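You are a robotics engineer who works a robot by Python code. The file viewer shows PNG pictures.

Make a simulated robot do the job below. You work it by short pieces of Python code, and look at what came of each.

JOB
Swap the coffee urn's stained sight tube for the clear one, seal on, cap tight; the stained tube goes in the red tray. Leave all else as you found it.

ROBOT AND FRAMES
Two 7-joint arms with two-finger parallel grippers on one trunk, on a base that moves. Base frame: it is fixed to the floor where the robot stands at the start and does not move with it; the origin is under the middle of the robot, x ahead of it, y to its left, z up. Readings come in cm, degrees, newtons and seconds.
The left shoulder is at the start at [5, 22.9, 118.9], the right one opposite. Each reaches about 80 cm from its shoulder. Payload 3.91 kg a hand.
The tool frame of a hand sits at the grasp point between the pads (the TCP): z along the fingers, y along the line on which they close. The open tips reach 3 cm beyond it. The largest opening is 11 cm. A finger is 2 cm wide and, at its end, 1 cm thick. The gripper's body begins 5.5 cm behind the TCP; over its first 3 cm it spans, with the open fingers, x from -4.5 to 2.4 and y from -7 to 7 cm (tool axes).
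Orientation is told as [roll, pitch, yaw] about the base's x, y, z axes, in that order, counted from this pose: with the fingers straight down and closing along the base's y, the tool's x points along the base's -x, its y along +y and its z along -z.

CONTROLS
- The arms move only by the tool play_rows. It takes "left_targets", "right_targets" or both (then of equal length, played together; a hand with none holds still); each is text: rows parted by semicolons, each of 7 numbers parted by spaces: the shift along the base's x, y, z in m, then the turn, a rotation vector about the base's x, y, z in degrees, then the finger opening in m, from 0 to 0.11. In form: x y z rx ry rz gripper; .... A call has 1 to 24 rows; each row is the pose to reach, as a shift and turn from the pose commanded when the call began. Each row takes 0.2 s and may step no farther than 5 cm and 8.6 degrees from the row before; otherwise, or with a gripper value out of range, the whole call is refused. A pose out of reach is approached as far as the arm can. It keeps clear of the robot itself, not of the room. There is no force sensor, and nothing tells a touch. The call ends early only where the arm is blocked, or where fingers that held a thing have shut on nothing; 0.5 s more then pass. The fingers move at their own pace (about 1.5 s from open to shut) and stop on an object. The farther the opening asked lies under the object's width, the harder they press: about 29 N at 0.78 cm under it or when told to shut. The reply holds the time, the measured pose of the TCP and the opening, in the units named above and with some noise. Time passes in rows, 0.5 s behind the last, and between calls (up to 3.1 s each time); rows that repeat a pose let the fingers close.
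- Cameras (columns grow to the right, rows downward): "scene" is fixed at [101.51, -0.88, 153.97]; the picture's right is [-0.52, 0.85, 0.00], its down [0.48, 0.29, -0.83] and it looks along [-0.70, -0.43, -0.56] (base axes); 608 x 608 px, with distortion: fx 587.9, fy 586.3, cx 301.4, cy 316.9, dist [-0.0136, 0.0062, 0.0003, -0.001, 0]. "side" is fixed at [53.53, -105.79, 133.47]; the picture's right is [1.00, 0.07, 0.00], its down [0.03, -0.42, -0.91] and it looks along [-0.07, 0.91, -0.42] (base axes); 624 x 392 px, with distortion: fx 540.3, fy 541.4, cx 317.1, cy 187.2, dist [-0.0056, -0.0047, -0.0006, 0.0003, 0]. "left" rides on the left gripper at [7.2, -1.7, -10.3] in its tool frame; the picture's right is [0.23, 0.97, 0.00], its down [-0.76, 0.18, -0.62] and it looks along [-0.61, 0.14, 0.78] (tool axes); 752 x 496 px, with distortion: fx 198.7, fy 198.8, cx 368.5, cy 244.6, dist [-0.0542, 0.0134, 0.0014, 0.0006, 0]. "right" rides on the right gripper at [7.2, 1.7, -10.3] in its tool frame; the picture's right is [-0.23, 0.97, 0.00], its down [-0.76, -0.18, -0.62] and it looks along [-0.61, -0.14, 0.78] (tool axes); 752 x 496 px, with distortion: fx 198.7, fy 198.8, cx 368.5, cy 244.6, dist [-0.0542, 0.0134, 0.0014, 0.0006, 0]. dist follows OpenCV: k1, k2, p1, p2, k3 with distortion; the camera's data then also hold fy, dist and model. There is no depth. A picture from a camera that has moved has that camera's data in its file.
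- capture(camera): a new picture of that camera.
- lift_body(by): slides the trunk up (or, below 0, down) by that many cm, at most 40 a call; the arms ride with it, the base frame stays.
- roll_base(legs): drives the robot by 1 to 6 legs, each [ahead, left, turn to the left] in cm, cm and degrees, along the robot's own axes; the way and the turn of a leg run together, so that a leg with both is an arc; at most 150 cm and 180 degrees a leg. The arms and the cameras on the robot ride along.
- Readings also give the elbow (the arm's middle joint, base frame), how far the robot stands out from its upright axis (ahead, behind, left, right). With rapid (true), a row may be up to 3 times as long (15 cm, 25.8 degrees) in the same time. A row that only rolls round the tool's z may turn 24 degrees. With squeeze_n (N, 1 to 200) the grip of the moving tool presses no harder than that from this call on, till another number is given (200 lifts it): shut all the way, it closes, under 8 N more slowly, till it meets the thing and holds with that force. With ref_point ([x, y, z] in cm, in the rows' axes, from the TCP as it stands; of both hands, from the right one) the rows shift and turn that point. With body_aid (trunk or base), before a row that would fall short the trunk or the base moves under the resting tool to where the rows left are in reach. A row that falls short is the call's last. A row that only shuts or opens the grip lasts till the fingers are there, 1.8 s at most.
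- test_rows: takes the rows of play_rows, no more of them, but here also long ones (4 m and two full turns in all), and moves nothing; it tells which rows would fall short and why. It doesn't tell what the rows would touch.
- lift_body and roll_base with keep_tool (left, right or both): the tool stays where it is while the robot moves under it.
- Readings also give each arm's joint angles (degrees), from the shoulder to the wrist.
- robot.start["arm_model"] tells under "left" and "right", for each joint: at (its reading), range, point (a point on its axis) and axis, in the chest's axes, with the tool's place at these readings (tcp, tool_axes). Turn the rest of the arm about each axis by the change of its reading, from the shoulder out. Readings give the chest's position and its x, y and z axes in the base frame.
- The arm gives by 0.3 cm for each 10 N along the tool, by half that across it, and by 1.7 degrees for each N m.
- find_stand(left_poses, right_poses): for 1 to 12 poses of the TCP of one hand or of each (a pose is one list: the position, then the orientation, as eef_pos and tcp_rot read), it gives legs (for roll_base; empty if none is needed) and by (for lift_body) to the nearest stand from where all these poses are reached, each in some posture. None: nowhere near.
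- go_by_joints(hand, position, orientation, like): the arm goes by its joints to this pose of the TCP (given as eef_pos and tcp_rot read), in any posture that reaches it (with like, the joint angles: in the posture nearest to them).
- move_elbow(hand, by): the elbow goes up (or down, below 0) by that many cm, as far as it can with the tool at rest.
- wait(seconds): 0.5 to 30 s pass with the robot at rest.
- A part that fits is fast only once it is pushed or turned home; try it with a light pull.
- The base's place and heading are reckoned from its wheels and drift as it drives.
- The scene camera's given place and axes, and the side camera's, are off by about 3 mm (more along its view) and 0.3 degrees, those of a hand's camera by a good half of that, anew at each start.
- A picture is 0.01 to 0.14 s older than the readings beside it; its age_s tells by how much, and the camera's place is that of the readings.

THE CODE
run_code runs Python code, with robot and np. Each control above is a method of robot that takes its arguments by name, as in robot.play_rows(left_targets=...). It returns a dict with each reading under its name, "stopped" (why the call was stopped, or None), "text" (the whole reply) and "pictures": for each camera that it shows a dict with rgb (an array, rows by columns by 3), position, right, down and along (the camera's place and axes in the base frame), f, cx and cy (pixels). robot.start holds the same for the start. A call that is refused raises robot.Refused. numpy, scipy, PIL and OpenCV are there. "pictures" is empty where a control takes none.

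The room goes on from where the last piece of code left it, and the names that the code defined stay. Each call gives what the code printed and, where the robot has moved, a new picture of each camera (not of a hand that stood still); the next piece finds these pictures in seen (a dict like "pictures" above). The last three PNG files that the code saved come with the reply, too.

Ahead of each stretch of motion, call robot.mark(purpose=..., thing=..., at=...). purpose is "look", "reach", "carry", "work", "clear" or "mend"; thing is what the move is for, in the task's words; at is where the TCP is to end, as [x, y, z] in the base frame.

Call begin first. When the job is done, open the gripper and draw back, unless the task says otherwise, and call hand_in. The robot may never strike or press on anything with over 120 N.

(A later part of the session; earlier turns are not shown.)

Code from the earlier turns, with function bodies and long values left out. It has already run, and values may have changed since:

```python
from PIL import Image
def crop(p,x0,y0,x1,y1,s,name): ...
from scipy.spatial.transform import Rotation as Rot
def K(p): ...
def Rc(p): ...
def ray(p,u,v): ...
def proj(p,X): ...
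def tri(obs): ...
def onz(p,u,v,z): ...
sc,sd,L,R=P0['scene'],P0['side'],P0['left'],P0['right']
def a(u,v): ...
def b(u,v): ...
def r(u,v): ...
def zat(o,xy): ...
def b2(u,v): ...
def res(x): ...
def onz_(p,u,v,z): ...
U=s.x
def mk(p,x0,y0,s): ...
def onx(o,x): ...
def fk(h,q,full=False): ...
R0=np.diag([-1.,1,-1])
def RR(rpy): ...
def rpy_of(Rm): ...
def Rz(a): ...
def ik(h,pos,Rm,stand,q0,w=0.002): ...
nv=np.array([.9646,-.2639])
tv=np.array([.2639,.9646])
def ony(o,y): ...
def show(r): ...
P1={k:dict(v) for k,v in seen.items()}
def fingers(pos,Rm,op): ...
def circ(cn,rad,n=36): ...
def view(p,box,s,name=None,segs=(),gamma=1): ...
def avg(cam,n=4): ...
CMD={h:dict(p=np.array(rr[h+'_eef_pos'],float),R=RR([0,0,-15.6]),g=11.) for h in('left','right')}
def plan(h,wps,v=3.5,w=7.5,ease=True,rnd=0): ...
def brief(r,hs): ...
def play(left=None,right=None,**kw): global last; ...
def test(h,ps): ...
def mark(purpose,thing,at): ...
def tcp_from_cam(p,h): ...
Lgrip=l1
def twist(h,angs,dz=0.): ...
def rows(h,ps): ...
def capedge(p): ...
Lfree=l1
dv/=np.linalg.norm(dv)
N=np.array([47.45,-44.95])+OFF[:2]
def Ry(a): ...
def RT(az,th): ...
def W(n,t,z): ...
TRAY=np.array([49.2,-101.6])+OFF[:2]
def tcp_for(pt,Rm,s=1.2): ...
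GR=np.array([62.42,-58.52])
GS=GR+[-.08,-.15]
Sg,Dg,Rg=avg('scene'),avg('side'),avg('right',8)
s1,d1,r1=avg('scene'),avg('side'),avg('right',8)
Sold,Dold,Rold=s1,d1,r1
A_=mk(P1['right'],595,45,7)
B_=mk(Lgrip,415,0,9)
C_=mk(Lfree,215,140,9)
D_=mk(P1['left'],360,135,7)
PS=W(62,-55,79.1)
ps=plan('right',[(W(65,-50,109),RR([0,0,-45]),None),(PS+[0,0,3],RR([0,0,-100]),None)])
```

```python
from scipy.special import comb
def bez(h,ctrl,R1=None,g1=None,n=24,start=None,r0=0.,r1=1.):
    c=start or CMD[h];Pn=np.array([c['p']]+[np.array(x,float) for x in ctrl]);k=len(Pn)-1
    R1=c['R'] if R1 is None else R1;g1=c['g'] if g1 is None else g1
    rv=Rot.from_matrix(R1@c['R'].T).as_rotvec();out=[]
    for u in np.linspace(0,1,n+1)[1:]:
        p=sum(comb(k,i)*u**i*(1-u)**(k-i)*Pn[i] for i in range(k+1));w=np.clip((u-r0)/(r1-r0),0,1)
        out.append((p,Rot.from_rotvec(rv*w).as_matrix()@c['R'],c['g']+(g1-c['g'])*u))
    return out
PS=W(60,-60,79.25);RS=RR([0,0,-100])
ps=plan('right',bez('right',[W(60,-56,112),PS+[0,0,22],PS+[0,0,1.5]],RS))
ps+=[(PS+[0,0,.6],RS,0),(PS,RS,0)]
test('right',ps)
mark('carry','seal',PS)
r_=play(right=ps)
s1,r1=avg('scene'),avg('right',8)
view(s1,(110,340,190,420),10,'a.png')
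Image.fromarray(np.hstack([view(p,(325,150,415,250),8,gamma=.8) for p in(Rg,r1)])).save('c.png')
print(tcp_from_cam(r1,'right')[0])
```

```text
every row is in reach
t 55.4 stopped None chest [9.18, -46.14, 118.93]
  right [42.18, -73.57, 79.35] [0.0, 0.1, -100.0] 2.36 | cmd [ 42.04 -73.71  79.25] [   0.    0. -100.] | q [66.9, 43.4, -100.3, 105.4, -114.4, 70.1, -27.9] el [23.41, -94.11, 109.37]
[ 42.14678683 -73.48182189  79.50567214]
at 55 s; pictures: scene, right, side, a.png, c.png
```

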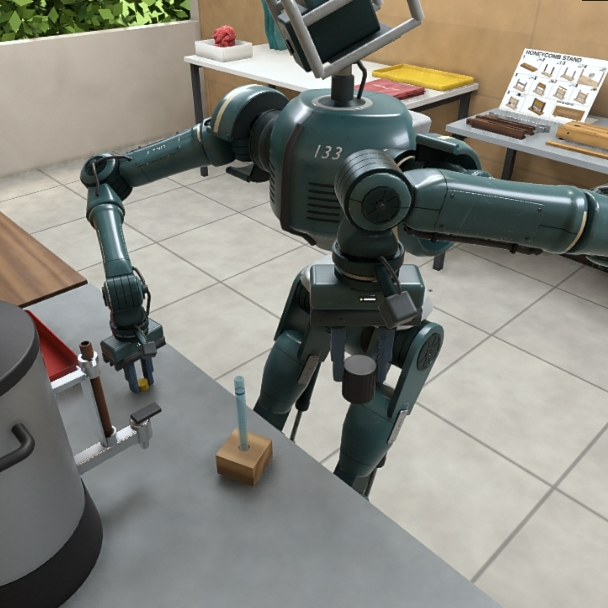

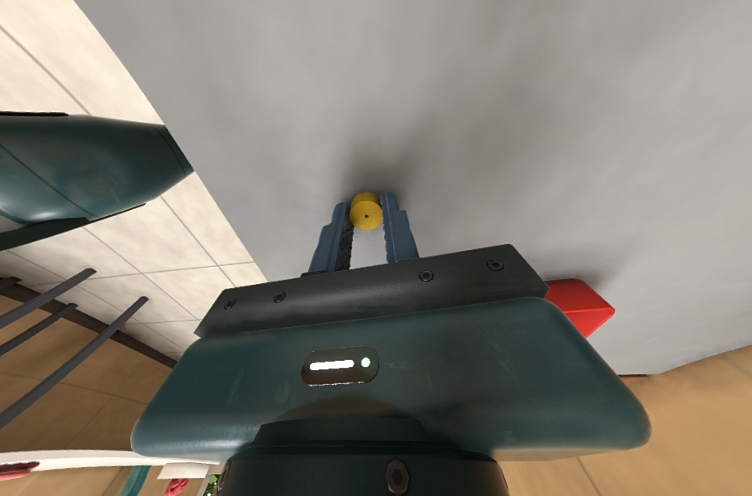

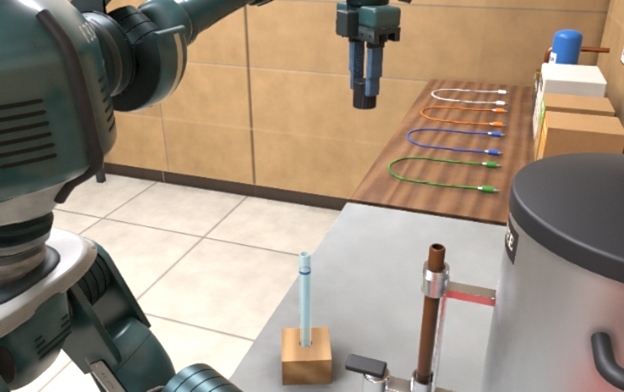

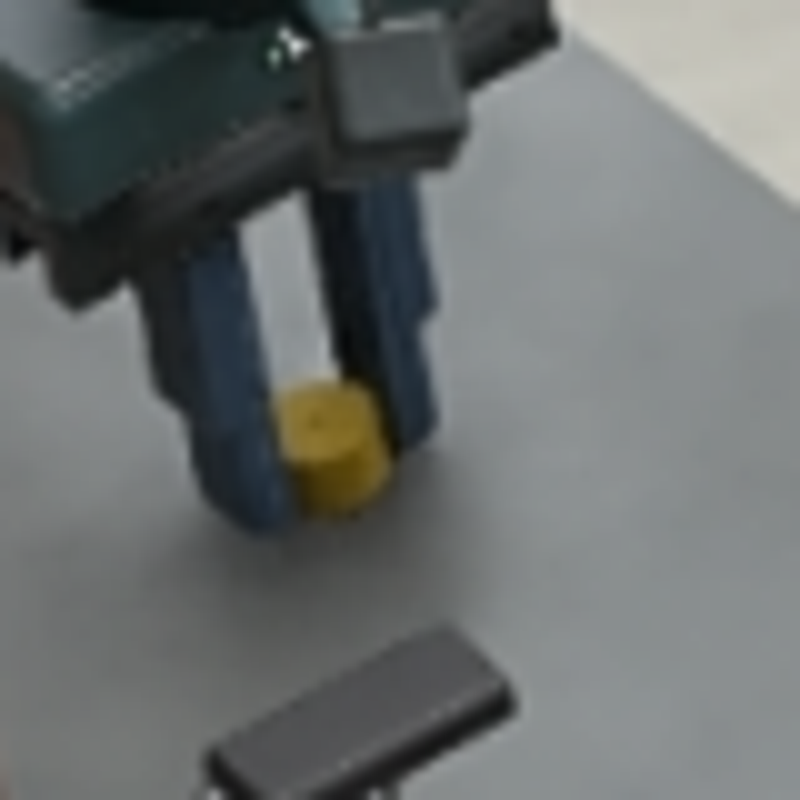

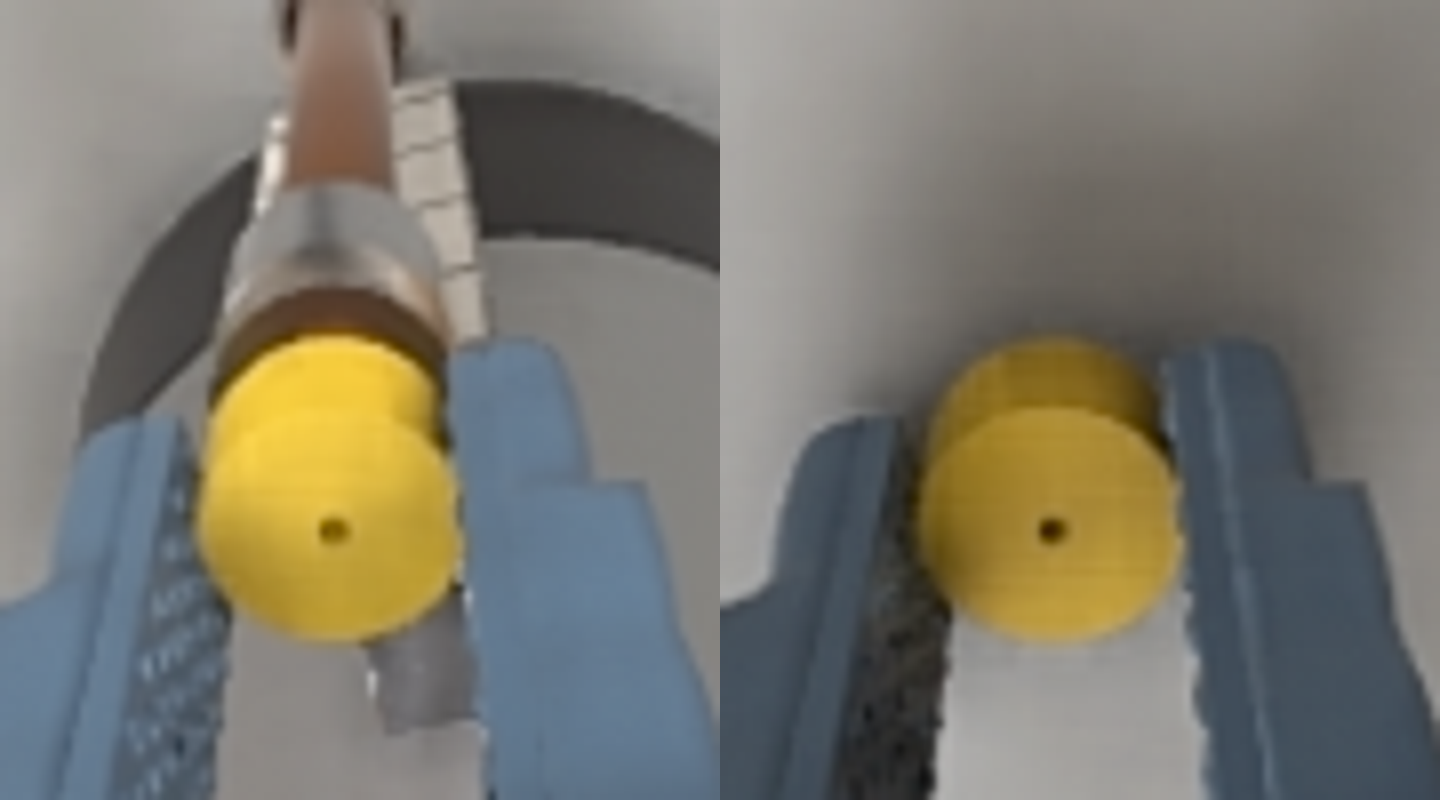

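```python
Rtab=r1
TH=55;RG=RT(15,TH);SS=1.0
PG=tcp_for([*GS,105.3],RG,SS)
mark('clear','seal',PS+[0,0,3])
r_=play(right=[(PS,RS,3.8)])
r1=avg('right',6);Rtab2=r1
Image.fromarray(np.hstack([view(p,(325,150,415,250),6,gamma=.8) for p in(Rtab,r1)])).save('d.png')
pre=PG-RG[:,2]*3.0
ps=plan('right',bez('right',[PS+[0,0,22],pre-RG[:,2]*10,pre],RG,3.4,r0=.05,r1=.95))
test('right',ps);print(len(ps))
mark('reach','stained tube',PG)
r_=play(right=ps)
s1,d1,r1=avg('scene'),avg('side'),avg('right',8)
tp,tR=tcp_from_cam(r1,'right');print(tp,rpy_of(tR))
# per-camera shifts: command frame -> picture
def shifted(p,X,uv):
    o,d=ray(p,*uv);X=np.array(X,float);foot=o+d*np.dot(X-o,d);return X-foot
O3=np.r_[GS-[62.09,-59.35],-.15]
sc2=dict(sc);sd2=dict(sd);sc2['position']=sc['position']+O3;sd2['position']=sd['position']+O3
TT=np.array([*GS,105.82])
sc2['position']=sc2['position']+shifted(sc2,TT,mk(sc,55,300,10)(297,438)[1:])
sd2['position']=sd2['position']+shifted(sd2,TT,mk(sd,410,210,10)(277,370)[1:])
def cal(p,c): q=dict(c);q['rgb']=p['rgb'];return q
c=CMD['right'];fs=fingers(c['p'],c['R'],r_['right_opening'])+[circ(TT,.75),circ(TT-[0,0,2.15],1.25)]
view(cal(s1,sc2),(55,290,135,380),10,'a.png',fs);view(cal(d1,sd2),(380,200,470,300),10,'b.png',fs)
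view(r1,(300,140,440,260),8,'c.png',fingers(tp,tR,r_['right_opening'])+[circ(TT-c['p']+tp,.75)],gamma=.8)
```

```text
t 55.9 stopped None chest [9.18, -46.14, 118.93]
  right [42.17, -73.57, 79.35] [0.0, 0.1, -100.0] 3.8 | cmd [ 42.04 -73.71  79.25] [   0.    0. -100.] | q [66.9, 43.4, -100.3, 105.4, -114.4, 70.1, -27.9] el [23.41, -94.11, 109.37]
every row is in reach
15
t 59.4 stopped None chest [9.18, -46.14, 119.0]
  right [58.49, -59.43, 108.12] [-0.2, 55.0, -165.2] 3.49 | cmd [ 58.38 -59.73 108.17] [  -0.   55. -165.] | q [78.3, 30.1, -77.1, 115.2, -141.1, 67.5, 58.0] el [30.6, -90.41, 113.72]
[ 58.55407409 -59.60280429 108.28377202] [  -0.28878598   54.92678413 -165.37404259]
at 59 s; pictures: scene, right, side, a.png, b.png, c.png
```

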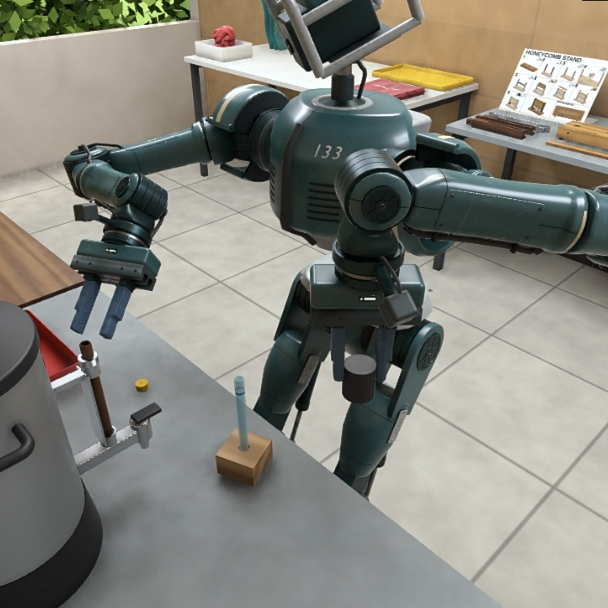

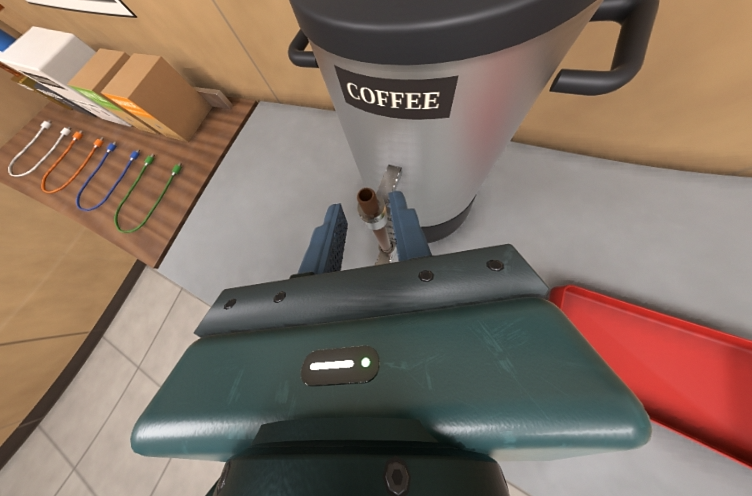

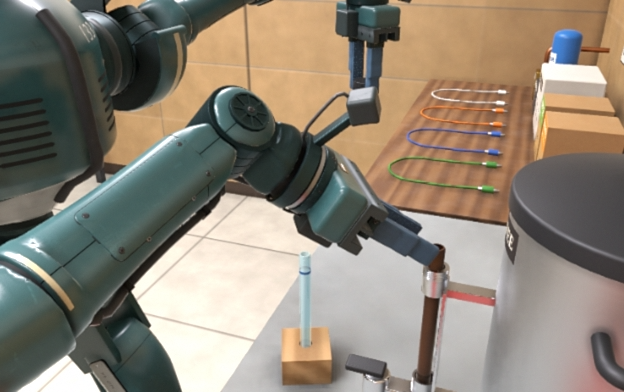

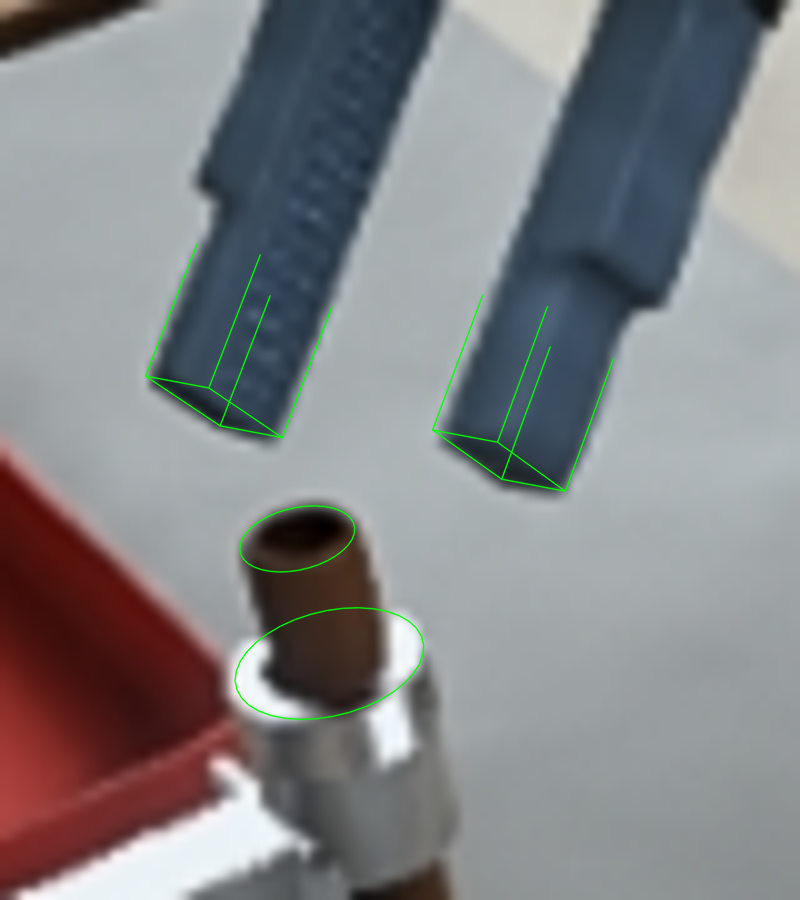

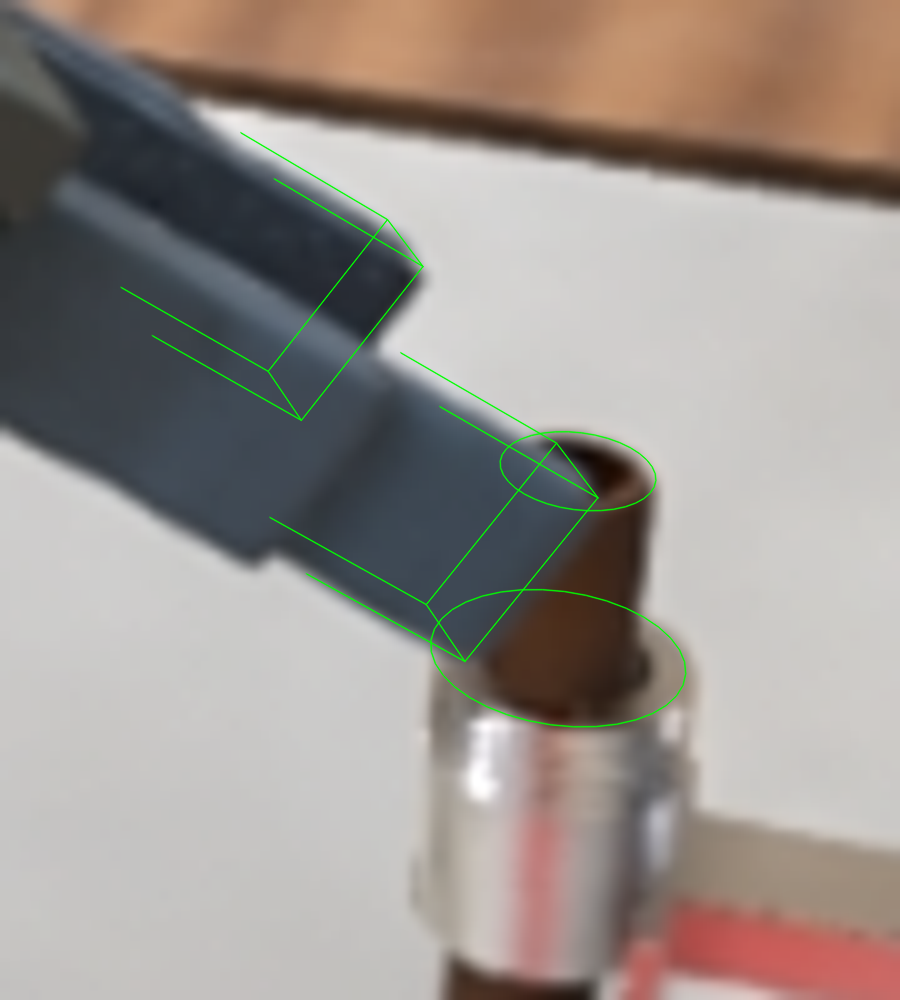

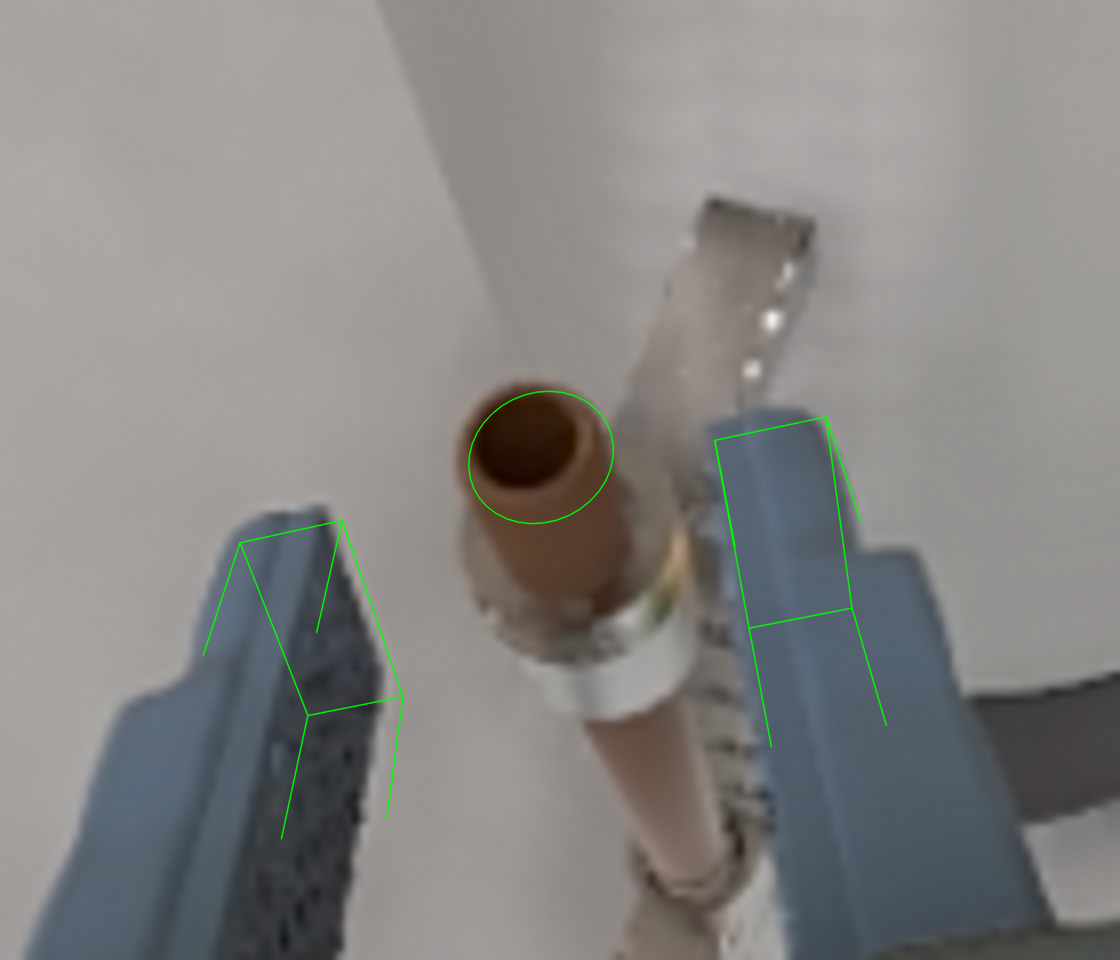

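```python
Rpre=r1
PG=tcp_for([*GS,105.35],RG,SS)
ps=plan('right',[(PG,None,2.8)],v=1.2);ps+=[(PG,RG,0)]
r_=play(right=ps,squeeze_n=22)
Sg2,Dg2,Rg2=avg('scene'),avg('side'),avg('right',8)
mark('work','stained tube',PG+[0,0,19])
r_=play(right=plan('right',[(PG+[.03,0,6],None,None)],v=1.0))
s1,d1,r1=avg('scene'),avg('side'),avg('right',8)
Image.fromarray(np.hstack([view(p,(50,270,140,460),6,gamma=.8) for p in(Sg2,s1)])).save('a.png')
Image.fromarray(np.hstack([view(p,(390,170,480,392),5,gamma=.8) for p in(Dg2,d1)])).save('b.png')
Image.fromarray(np.hstack([view(p,(325,170,415,270),8,gamma=.8) for p in(Rg2,r1)])).save('c.png')
```

```text
t 61.3 stopped None chest [9.18, -46.14, 119.0]
  right [60.85, -58.96, 106.56] [-0.1, 55.0, -165.1] 1.47 | cmd [ 60.76 -59.09 106.5 ] [  -0.   55. -165.] | q [76.9, 27.1, -78.1, 109.4, -142.8, 64.5, 56.5] el [31.38, -88.94, 113.13]
t 63.2 stopped None chest [9.2, -46.07, 119.0]
  right [60.9, -59.02, 112.46] [-0.1, 55.0, -165.1] 1.46 | cmd [ 60.79 -59.09 112.5 ] [  -0.   55. -165.] | q [84.0, 26.4, -74.7, 108.8, -134.1, 68.5, 54.2] el [32.24, -88.98, 116.39]
at 63 s; pictures: scene, right, side, a.png, b.png, c.png
```

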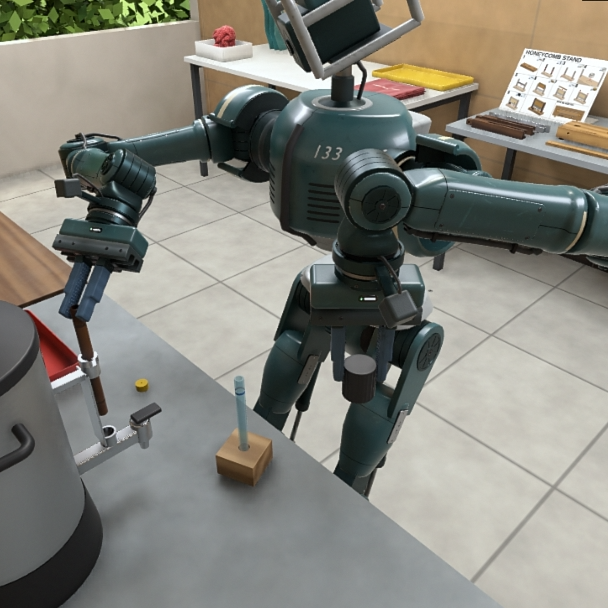

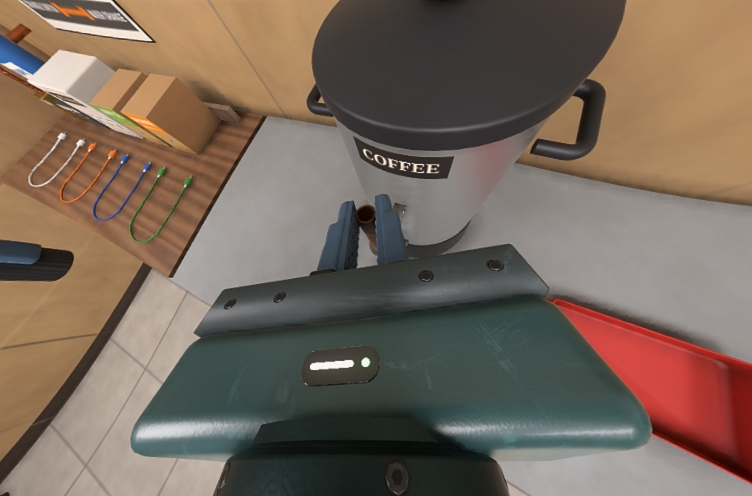

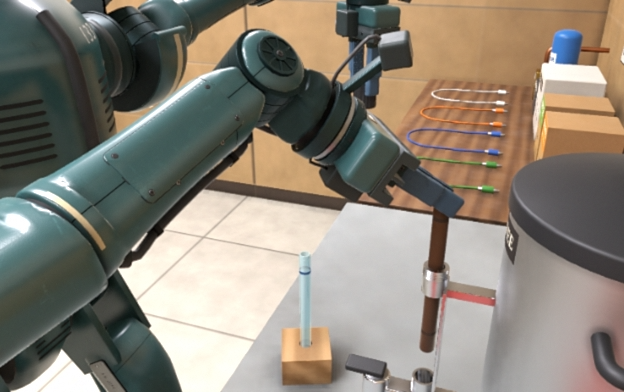

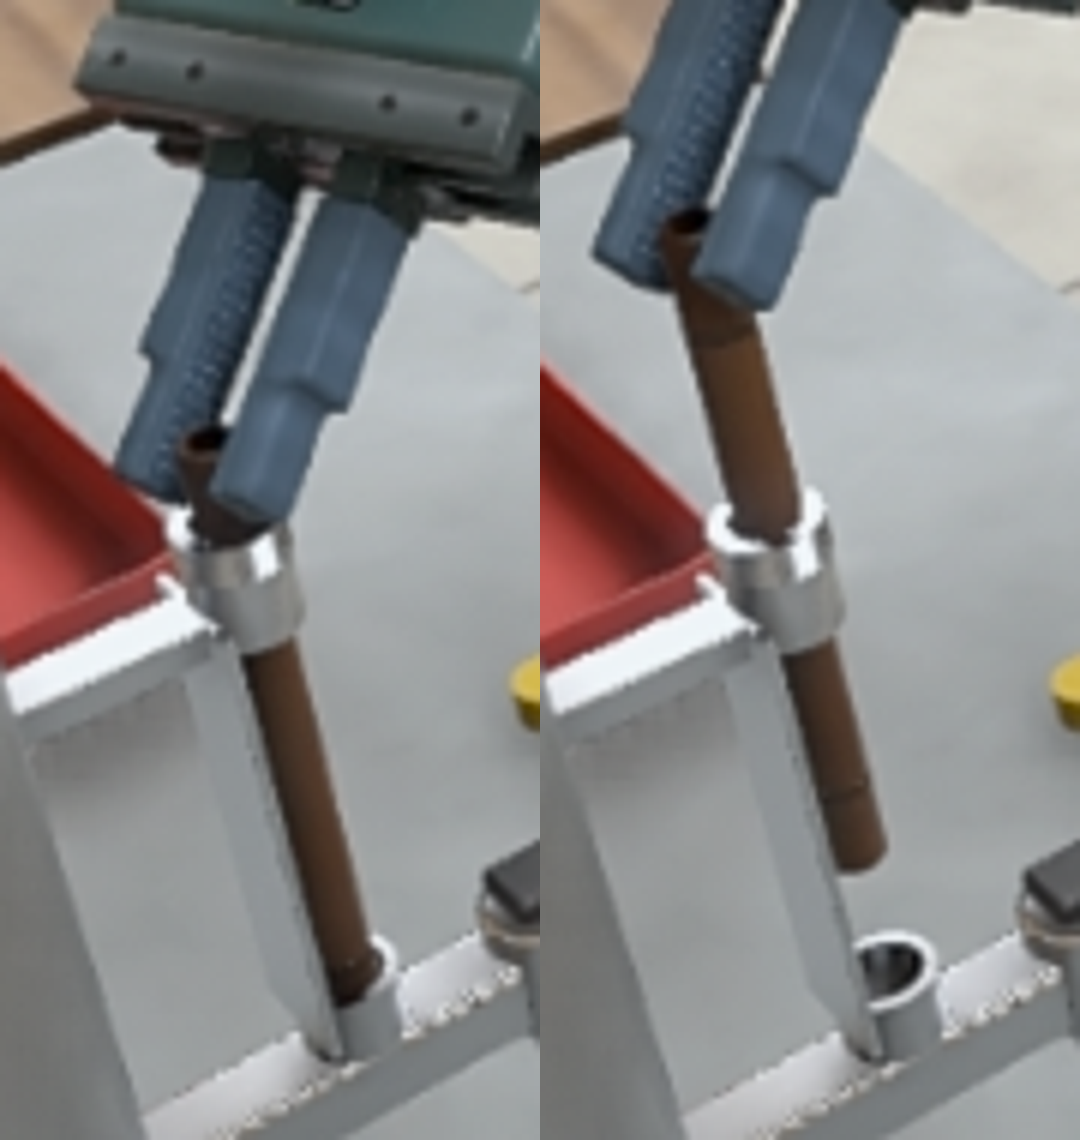

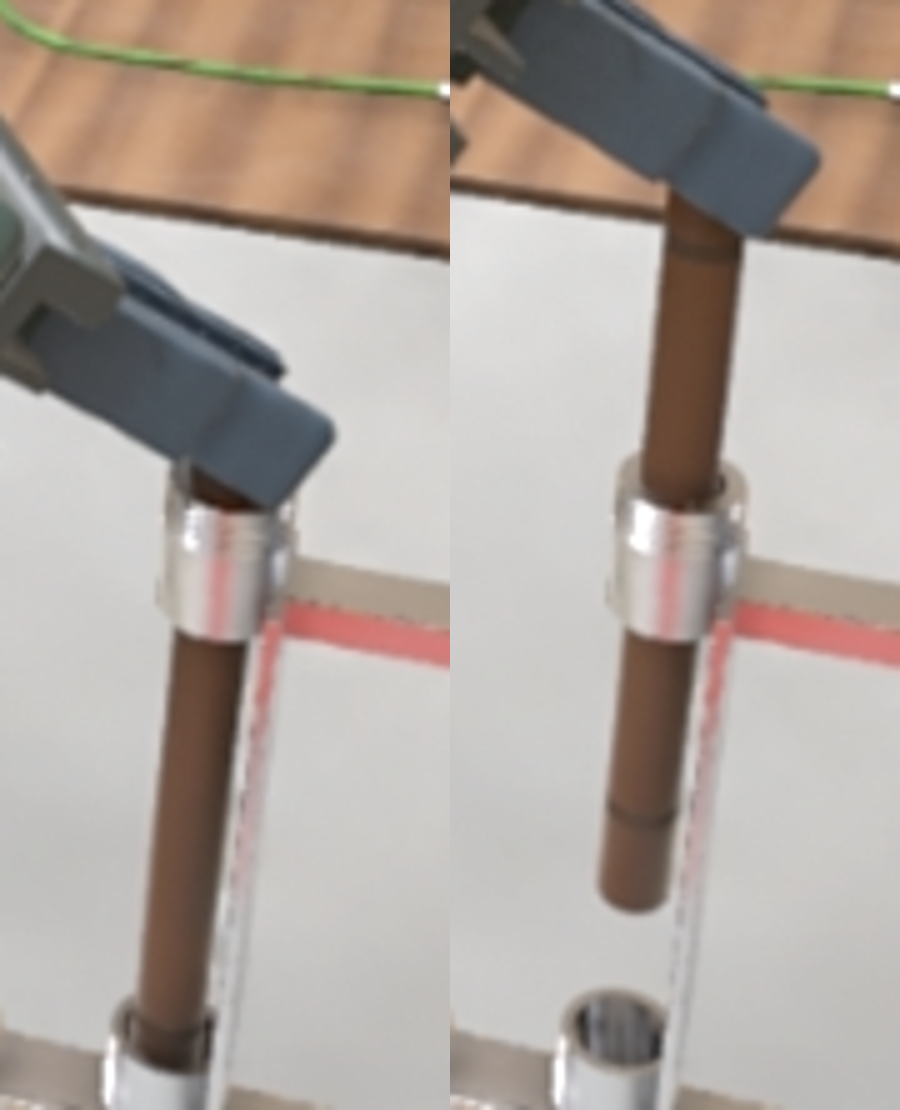

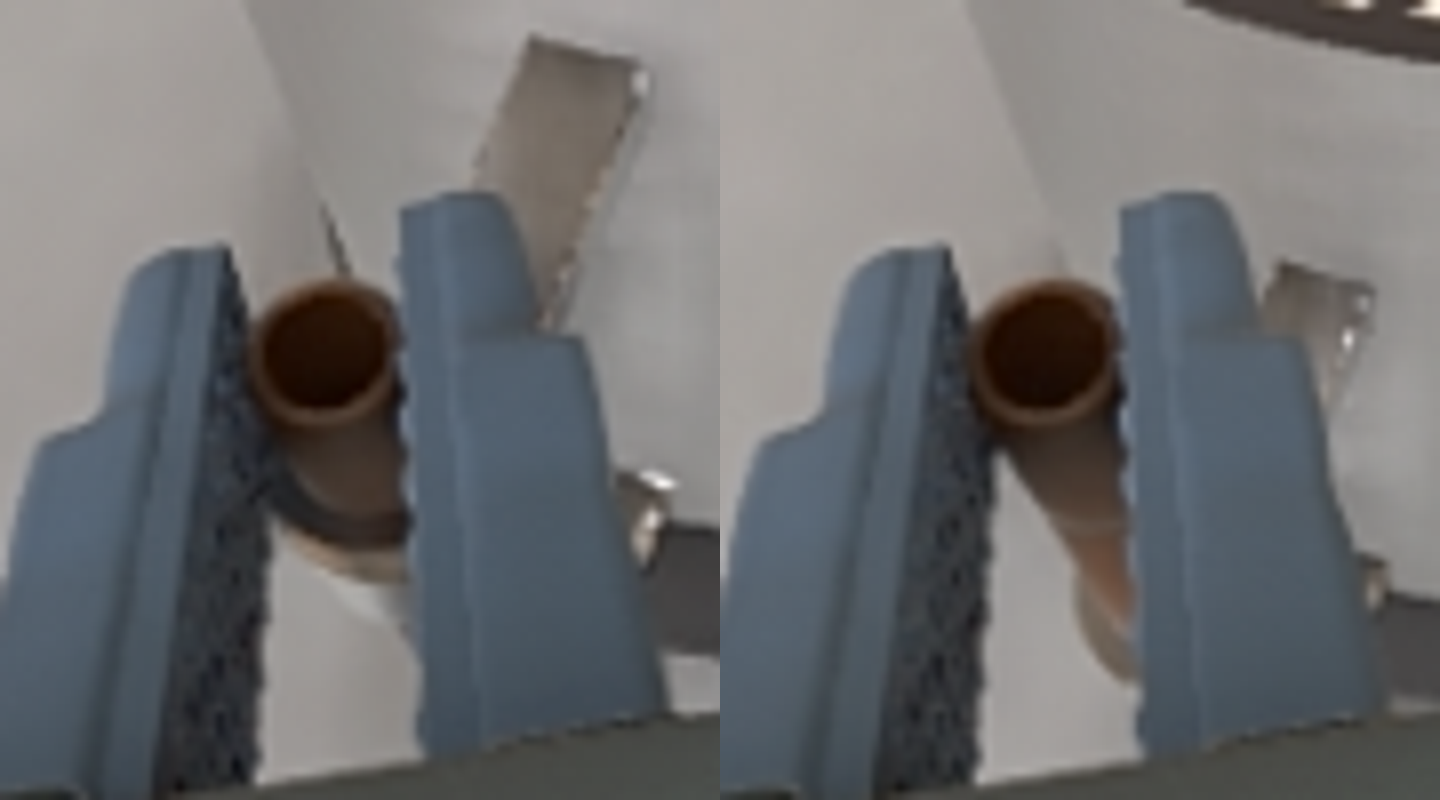

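```python
S6,D6=s1,d1
B_=mk(sd2,390,170,5);A_=mk(sc2,50,270,6)
zb=zat(B_(184,912),GS+.6*dv)[2];print('bottom',zb,'length',105.82+6-zb,'socket',tri([A_(345,970),B_(168,1030)]))
LEN=105.82+6-zb
up=103.7+1.2-(zb-6)
print(up)
r_=play(right=plan('right',[(PG+[.05,0,up],None,None)],v=1.8))
s1,d1=avg('scene'),avg('side');Sout,Dout=s1,d1
fs=[circ([*(GS+[.05,0]),z],.75) for z in (104.9,110,116,121)]+[circ([*(GS+[.05,0]),103.67],.87)]
view(cal(s1,sc2),(20,220,130,390),7,'a.png',fs,gamma=.8);view(cal(d1,sd2),(400,70,490,310),5,'b.png',fs,gamma=.8)
Image.fromarray(np.hstack([view(s1,(70,335,110,385),16,gamma=1),view(d1,(415,245,455,295),16,gamma=1)])).save('c.png')
```

```text
bottom 93.11 length 18.709999999999994 socket (array([ 62.37, -58.6 ,  89.14]), [0.03, 0.03])
17.790000000000006
t 65.2 stopped None chest [9.2, -46.07, 119.01]
  right [60.89, -58.99, 124.49] [-0.1, 55.0, -165.1] 1.46 | cmd [ 60.81 -59.09 124.29] [  -0.   55. -165.] | q [96.8, 22.9, -67.5, 101.0, -119.2, 75.8, 47.6] el [33.04, -87.56, 123.28]
at 65 s; pictures: scene, right, side, a.png, b.png, c.png
```

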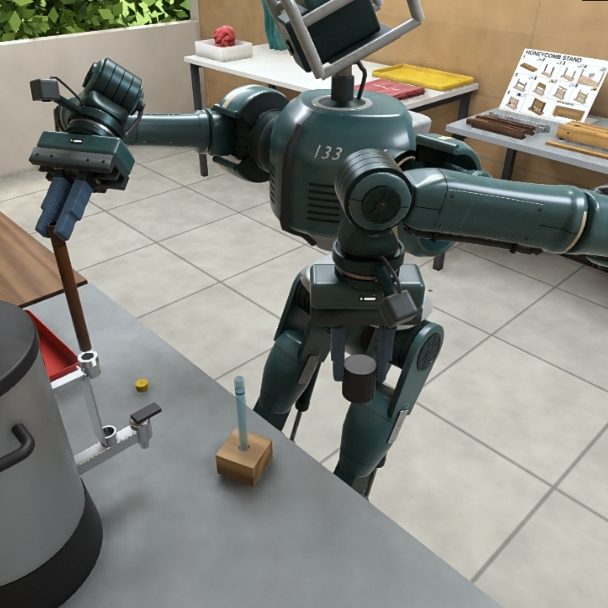

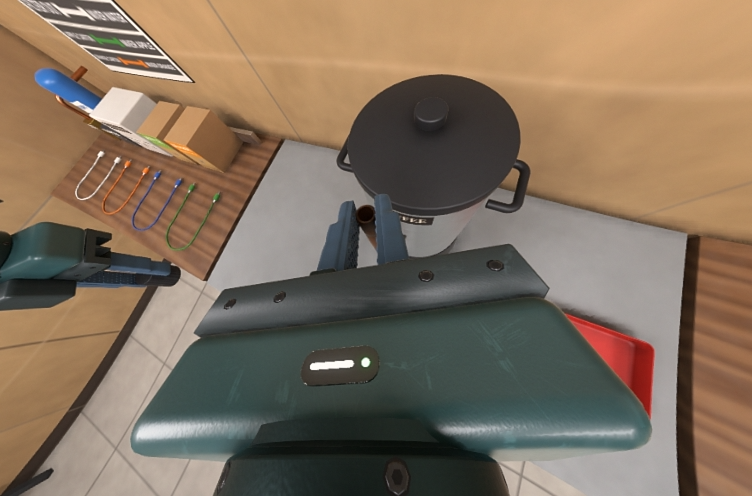

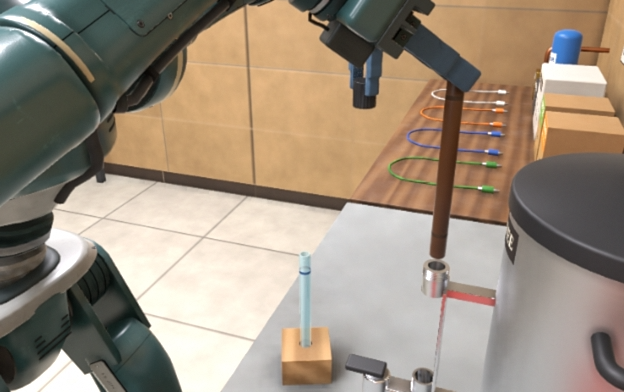

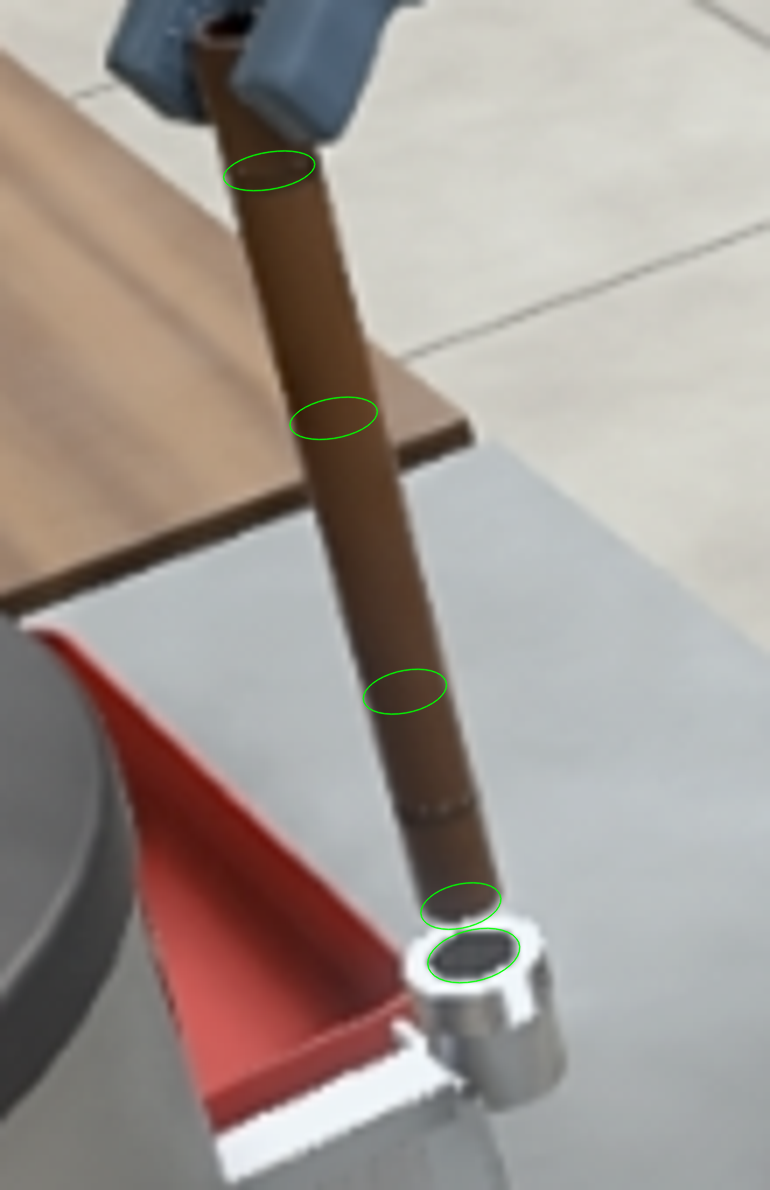

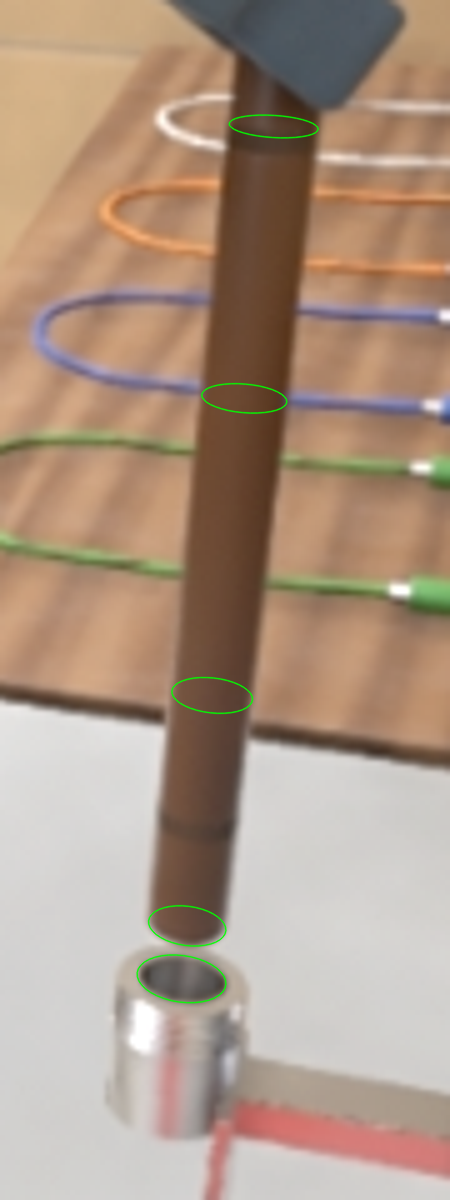

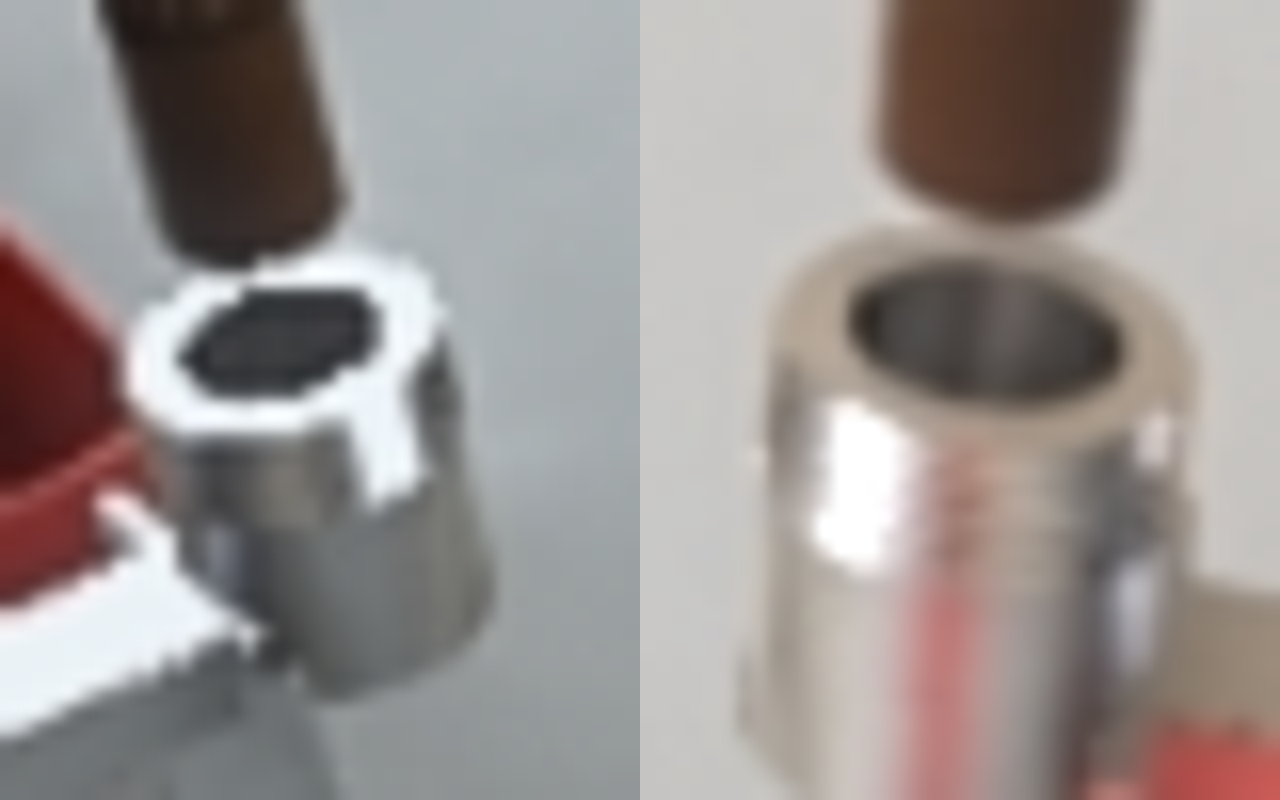

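```python
pL,pR=P1['left'],P1['right']
cn=[tri([(pL,132,146),(pR,328,216),(Rold,102,168)]),tri([(pL,267,168),(pR,434,192),(Rold,212,130)]),tri([(pR,436,245),(Rold,252,200)]),tri([(pL,162,210),(pR,346,260),(Rold,166,225)])]
print(cn)
TC=np.mean([x[0] for x in cn],0);print(TC,TRAY,[(round(x[0][:2]@nv,1),round(x[0][:2]@tv,1)) for x in cn])
box=np.array([[*(TC[:2]+a_*7.7*nv+b_*13.1*tv),79.3] for a_,b_ in[(-1,-1),(-1,1),(1,1),(1,-1),(-1,-1)]])
view(pR,(310,170,460,275),7,'a.png',[box]);view(Rold,(90,115,270,240),6,'b.png',[box])
```

```text
[(array([  39.02, -111.05,   79.74]), [0.5, 0.24, 0.29]), (array([ 46.2 , -85.22,  77.78]), [0.18, 0.32, 0.49]), (array([ 60.99, -89.49,  78.91]), [0.71, 0.71]), (array([  54.03, -115.39,   79.29]), [0.68, 0.07, 0.64])]
[  50.06   -100.2875   78.93  ] [  49.355 -100.74 ] [(np.float64(66.9), np.float64(-96.8)), (np.float64(67.1), np.float64(-70.0)), (np.float64(82.4), np.float64(-70.2)), (np.float64(82.6), np.float64(-97.0))]
at 65 s; pictures: a.png, b.png
```

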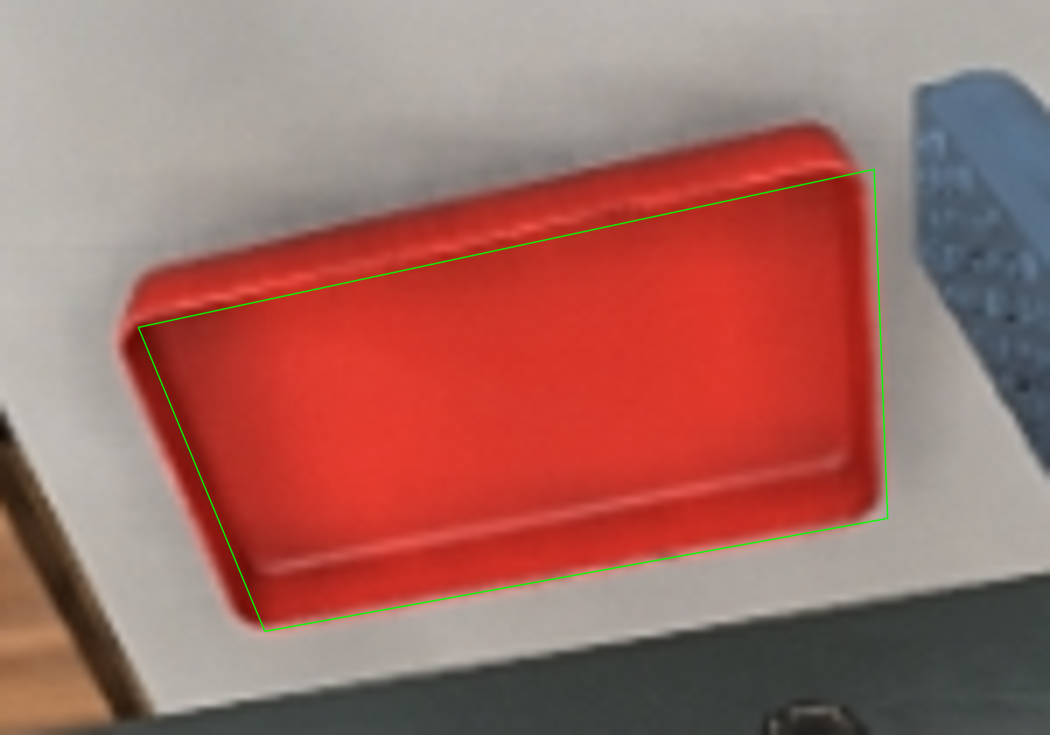

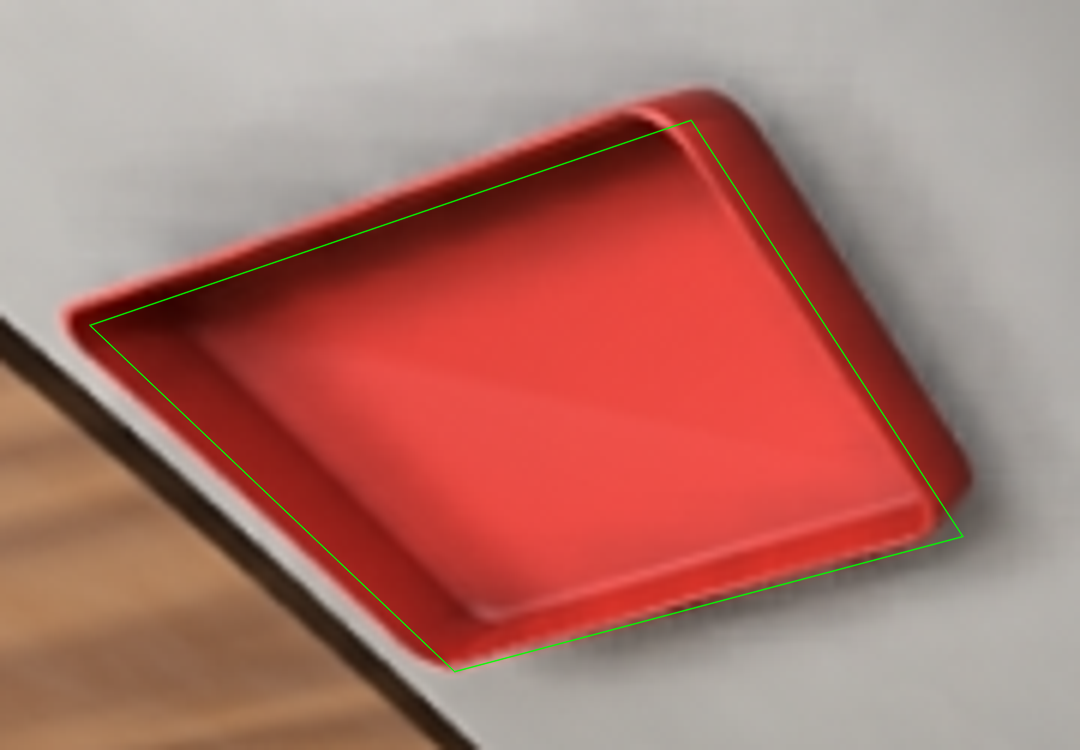

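```python
def handpts(p,Rm,g=3,tube=False):
    q=[(x,y,3) for x in(-1,1) for y in(-g/2-1,g/2+1)]+[(x,y,z) for x in(-2.4,2.4) for y in(-6,6) for z in(-5.5,-10.5)]+[(-4.5,y,z) for y in(-2,2) for z in(-6,-10)]+[(x,y,z) for x in(7.5,12) for y in(0,4.5) for z in(-10,-15)]+[(x,y,z) for x in(-4.5,4.5) for y in(-4.5,4.5) for z in(-14,-23)]
    if tube:
        d=RG.T@np.array([0,0,-1.]);q+=[np.array([0,0,2])+d*l for l in(3,6,9,12,15,18.3)]
    return np.array(q,float)@Rm.T+p
def clear(ps,tube=False,new=True):
    for p,Rm,g in ps:
        X=handpts(p,Rm,max(g,1.5),tube)
        def cyl(c,r,z):
            dr=np.linalg.norm(X[:,:2]-c,axis=1)-r;dz=X[:,2]-z
            return round(float(np.min(np.where((dr>0)&(dz>0),np.hypot(dr,dz),np.maximum(dr,dz)))),1)
        print(p.round(1),'urn',cyl(U[:2]+O3[:2],11.8,115),'gauge',cyl(GS,1.3,103.7),'tap',cyl(np.array([55.9,-56.7]),3,89),'new',cyl(N,.8,95.6) if new else '', 'table',round(X[:,2].min()-76.2,1),'end',X[-1].round(0))
Rt=Rz(-105.3)@Ry(-33)@R0
PT=tcp_for(W(73.5,-75.8,78.15),Rt,SS)
ps=plan('right',bez('right',[W(67,-55,124),PT+[0,0,25],PT+[0,0,2]],Rt,r0=.03,r1=.9))
ps+=[(PT+[0,0,.8],Rt,0),(PT,Rt,0)]
clear(ps,True);test('right',ps)
```

```text
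[ 59.7 -60.4 124.2] urn 6.4 gauge 1.2 tap 16.0 new 22.1 table 28.5 end [ 61. -60. 105.]
[ 58.  -62.7 123.7] urn 8.5 gauge 5.6 tap 15.8 new 23.2 table 28.0 end [ 58. -64. 104.]
[ 56.6 -65.2 122.8] urn 10.0 gauge 10.2 tap 16.7 new 25.5 table 27.3 end [ 55. -68. 104.]
[ 55.3 -67.8 121.5] urn 10.7 gauge 14.2 tap 18.8 new 28.6 table 26.5 end [ 53. -72. 103.]
[ 54.3 -70.4 119.9] urn 11.7 gauge 17.2 tap 21.7 new 32.0 table 25.6 end [ 50. -76. 102.]
[ 53.5 -73.  118. ] urn 13.2 gauge 17.5 tap 25.1 new 33.2 table 24.6 end [ 48. -81. 101.]
[ 52.8 -75.5 115.8] urn 15.0 gauge 18.4 tap 27.6 new 33.9 table 23.5 end [ 47. -85. 100.]
[ 52.3 -77.9 113.5] urn 14.6 gauge 19.7 tap 27.1 new 34.8 table 22.3 end [ 46. -89.  99.]
[ 51.9 -80.1 111. ] urn 12.2 gauge 21.4 tap 26.8 new 35.2 table 21.1 end [ 45. -92.  97.]
[ 51.6 -82.2 108.4] urn 10.4 gauge 19.1 tap 26.8 new 35.5 table 19.9 end [ 45. -96.  96.]
[ 51.4 -84.1 105.6] urn 9.9 gauge 17.1 tap 27.1 new 34.6 table 18.6 end [ 44. -99.  95.]
[ 51.3 -85.8 102.7] urn 9.9 gauge 15.7 tap 25.2 new 33.3 table 17.2 end [  44. -101.   93.]
[ 51.2 -87.3  99.7] urn 9.8 gauge 15.3 tap 22.3 new 32.3 table 15.7 end [  44. -104.   92.]
[ 51.2 -88.6  96.6] urn 9.9 gauge 14.3 tap 19.6 new 31.3 table 14.2 end [  45. -106.   90.]
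[ 51.2 -89.7  93.4] urn 9.9 gauge 14.3 tap 17.6 new 30.2 table 12.6 end [  45. -108.   89.]
[ 51.2 -90.6  90.2] urn 10.1 gauge 14.6 tap 15.7 new 29.7 table 10.9 end [  46. -109.   87.]
[ 51.2 -91.1  86.9] urn 10.3 gauge 14.9 tap 14.4 new 29.8 table 7.6 end [  46. -110.   85.]
[ 51.2 -91.4  83.5] urn 10.4 gauge 15.1 tap 14.1 new 30.1 table 4.2 end [  46. -110.   81.]
[ 51.2 -91.5  81.8] urn 10.5 gauge 15.2 tap 14.2 new 30.0 table 2.6 end [  46. -110.   80.]
[ 51.2 -91.5  80.6] urn 10.5 gauge 15.2 tap 14.2 new 29.9 table 1.4 end [  46. -110.   78.]
[ 51.2 -91.5  79.8] urn 10.5 gauge 15.2 tap 14.2 new 29.9 table 0.6 end [  46. -110.   78.]
every row is in reach
at 65 s; pictures: scene, side
```

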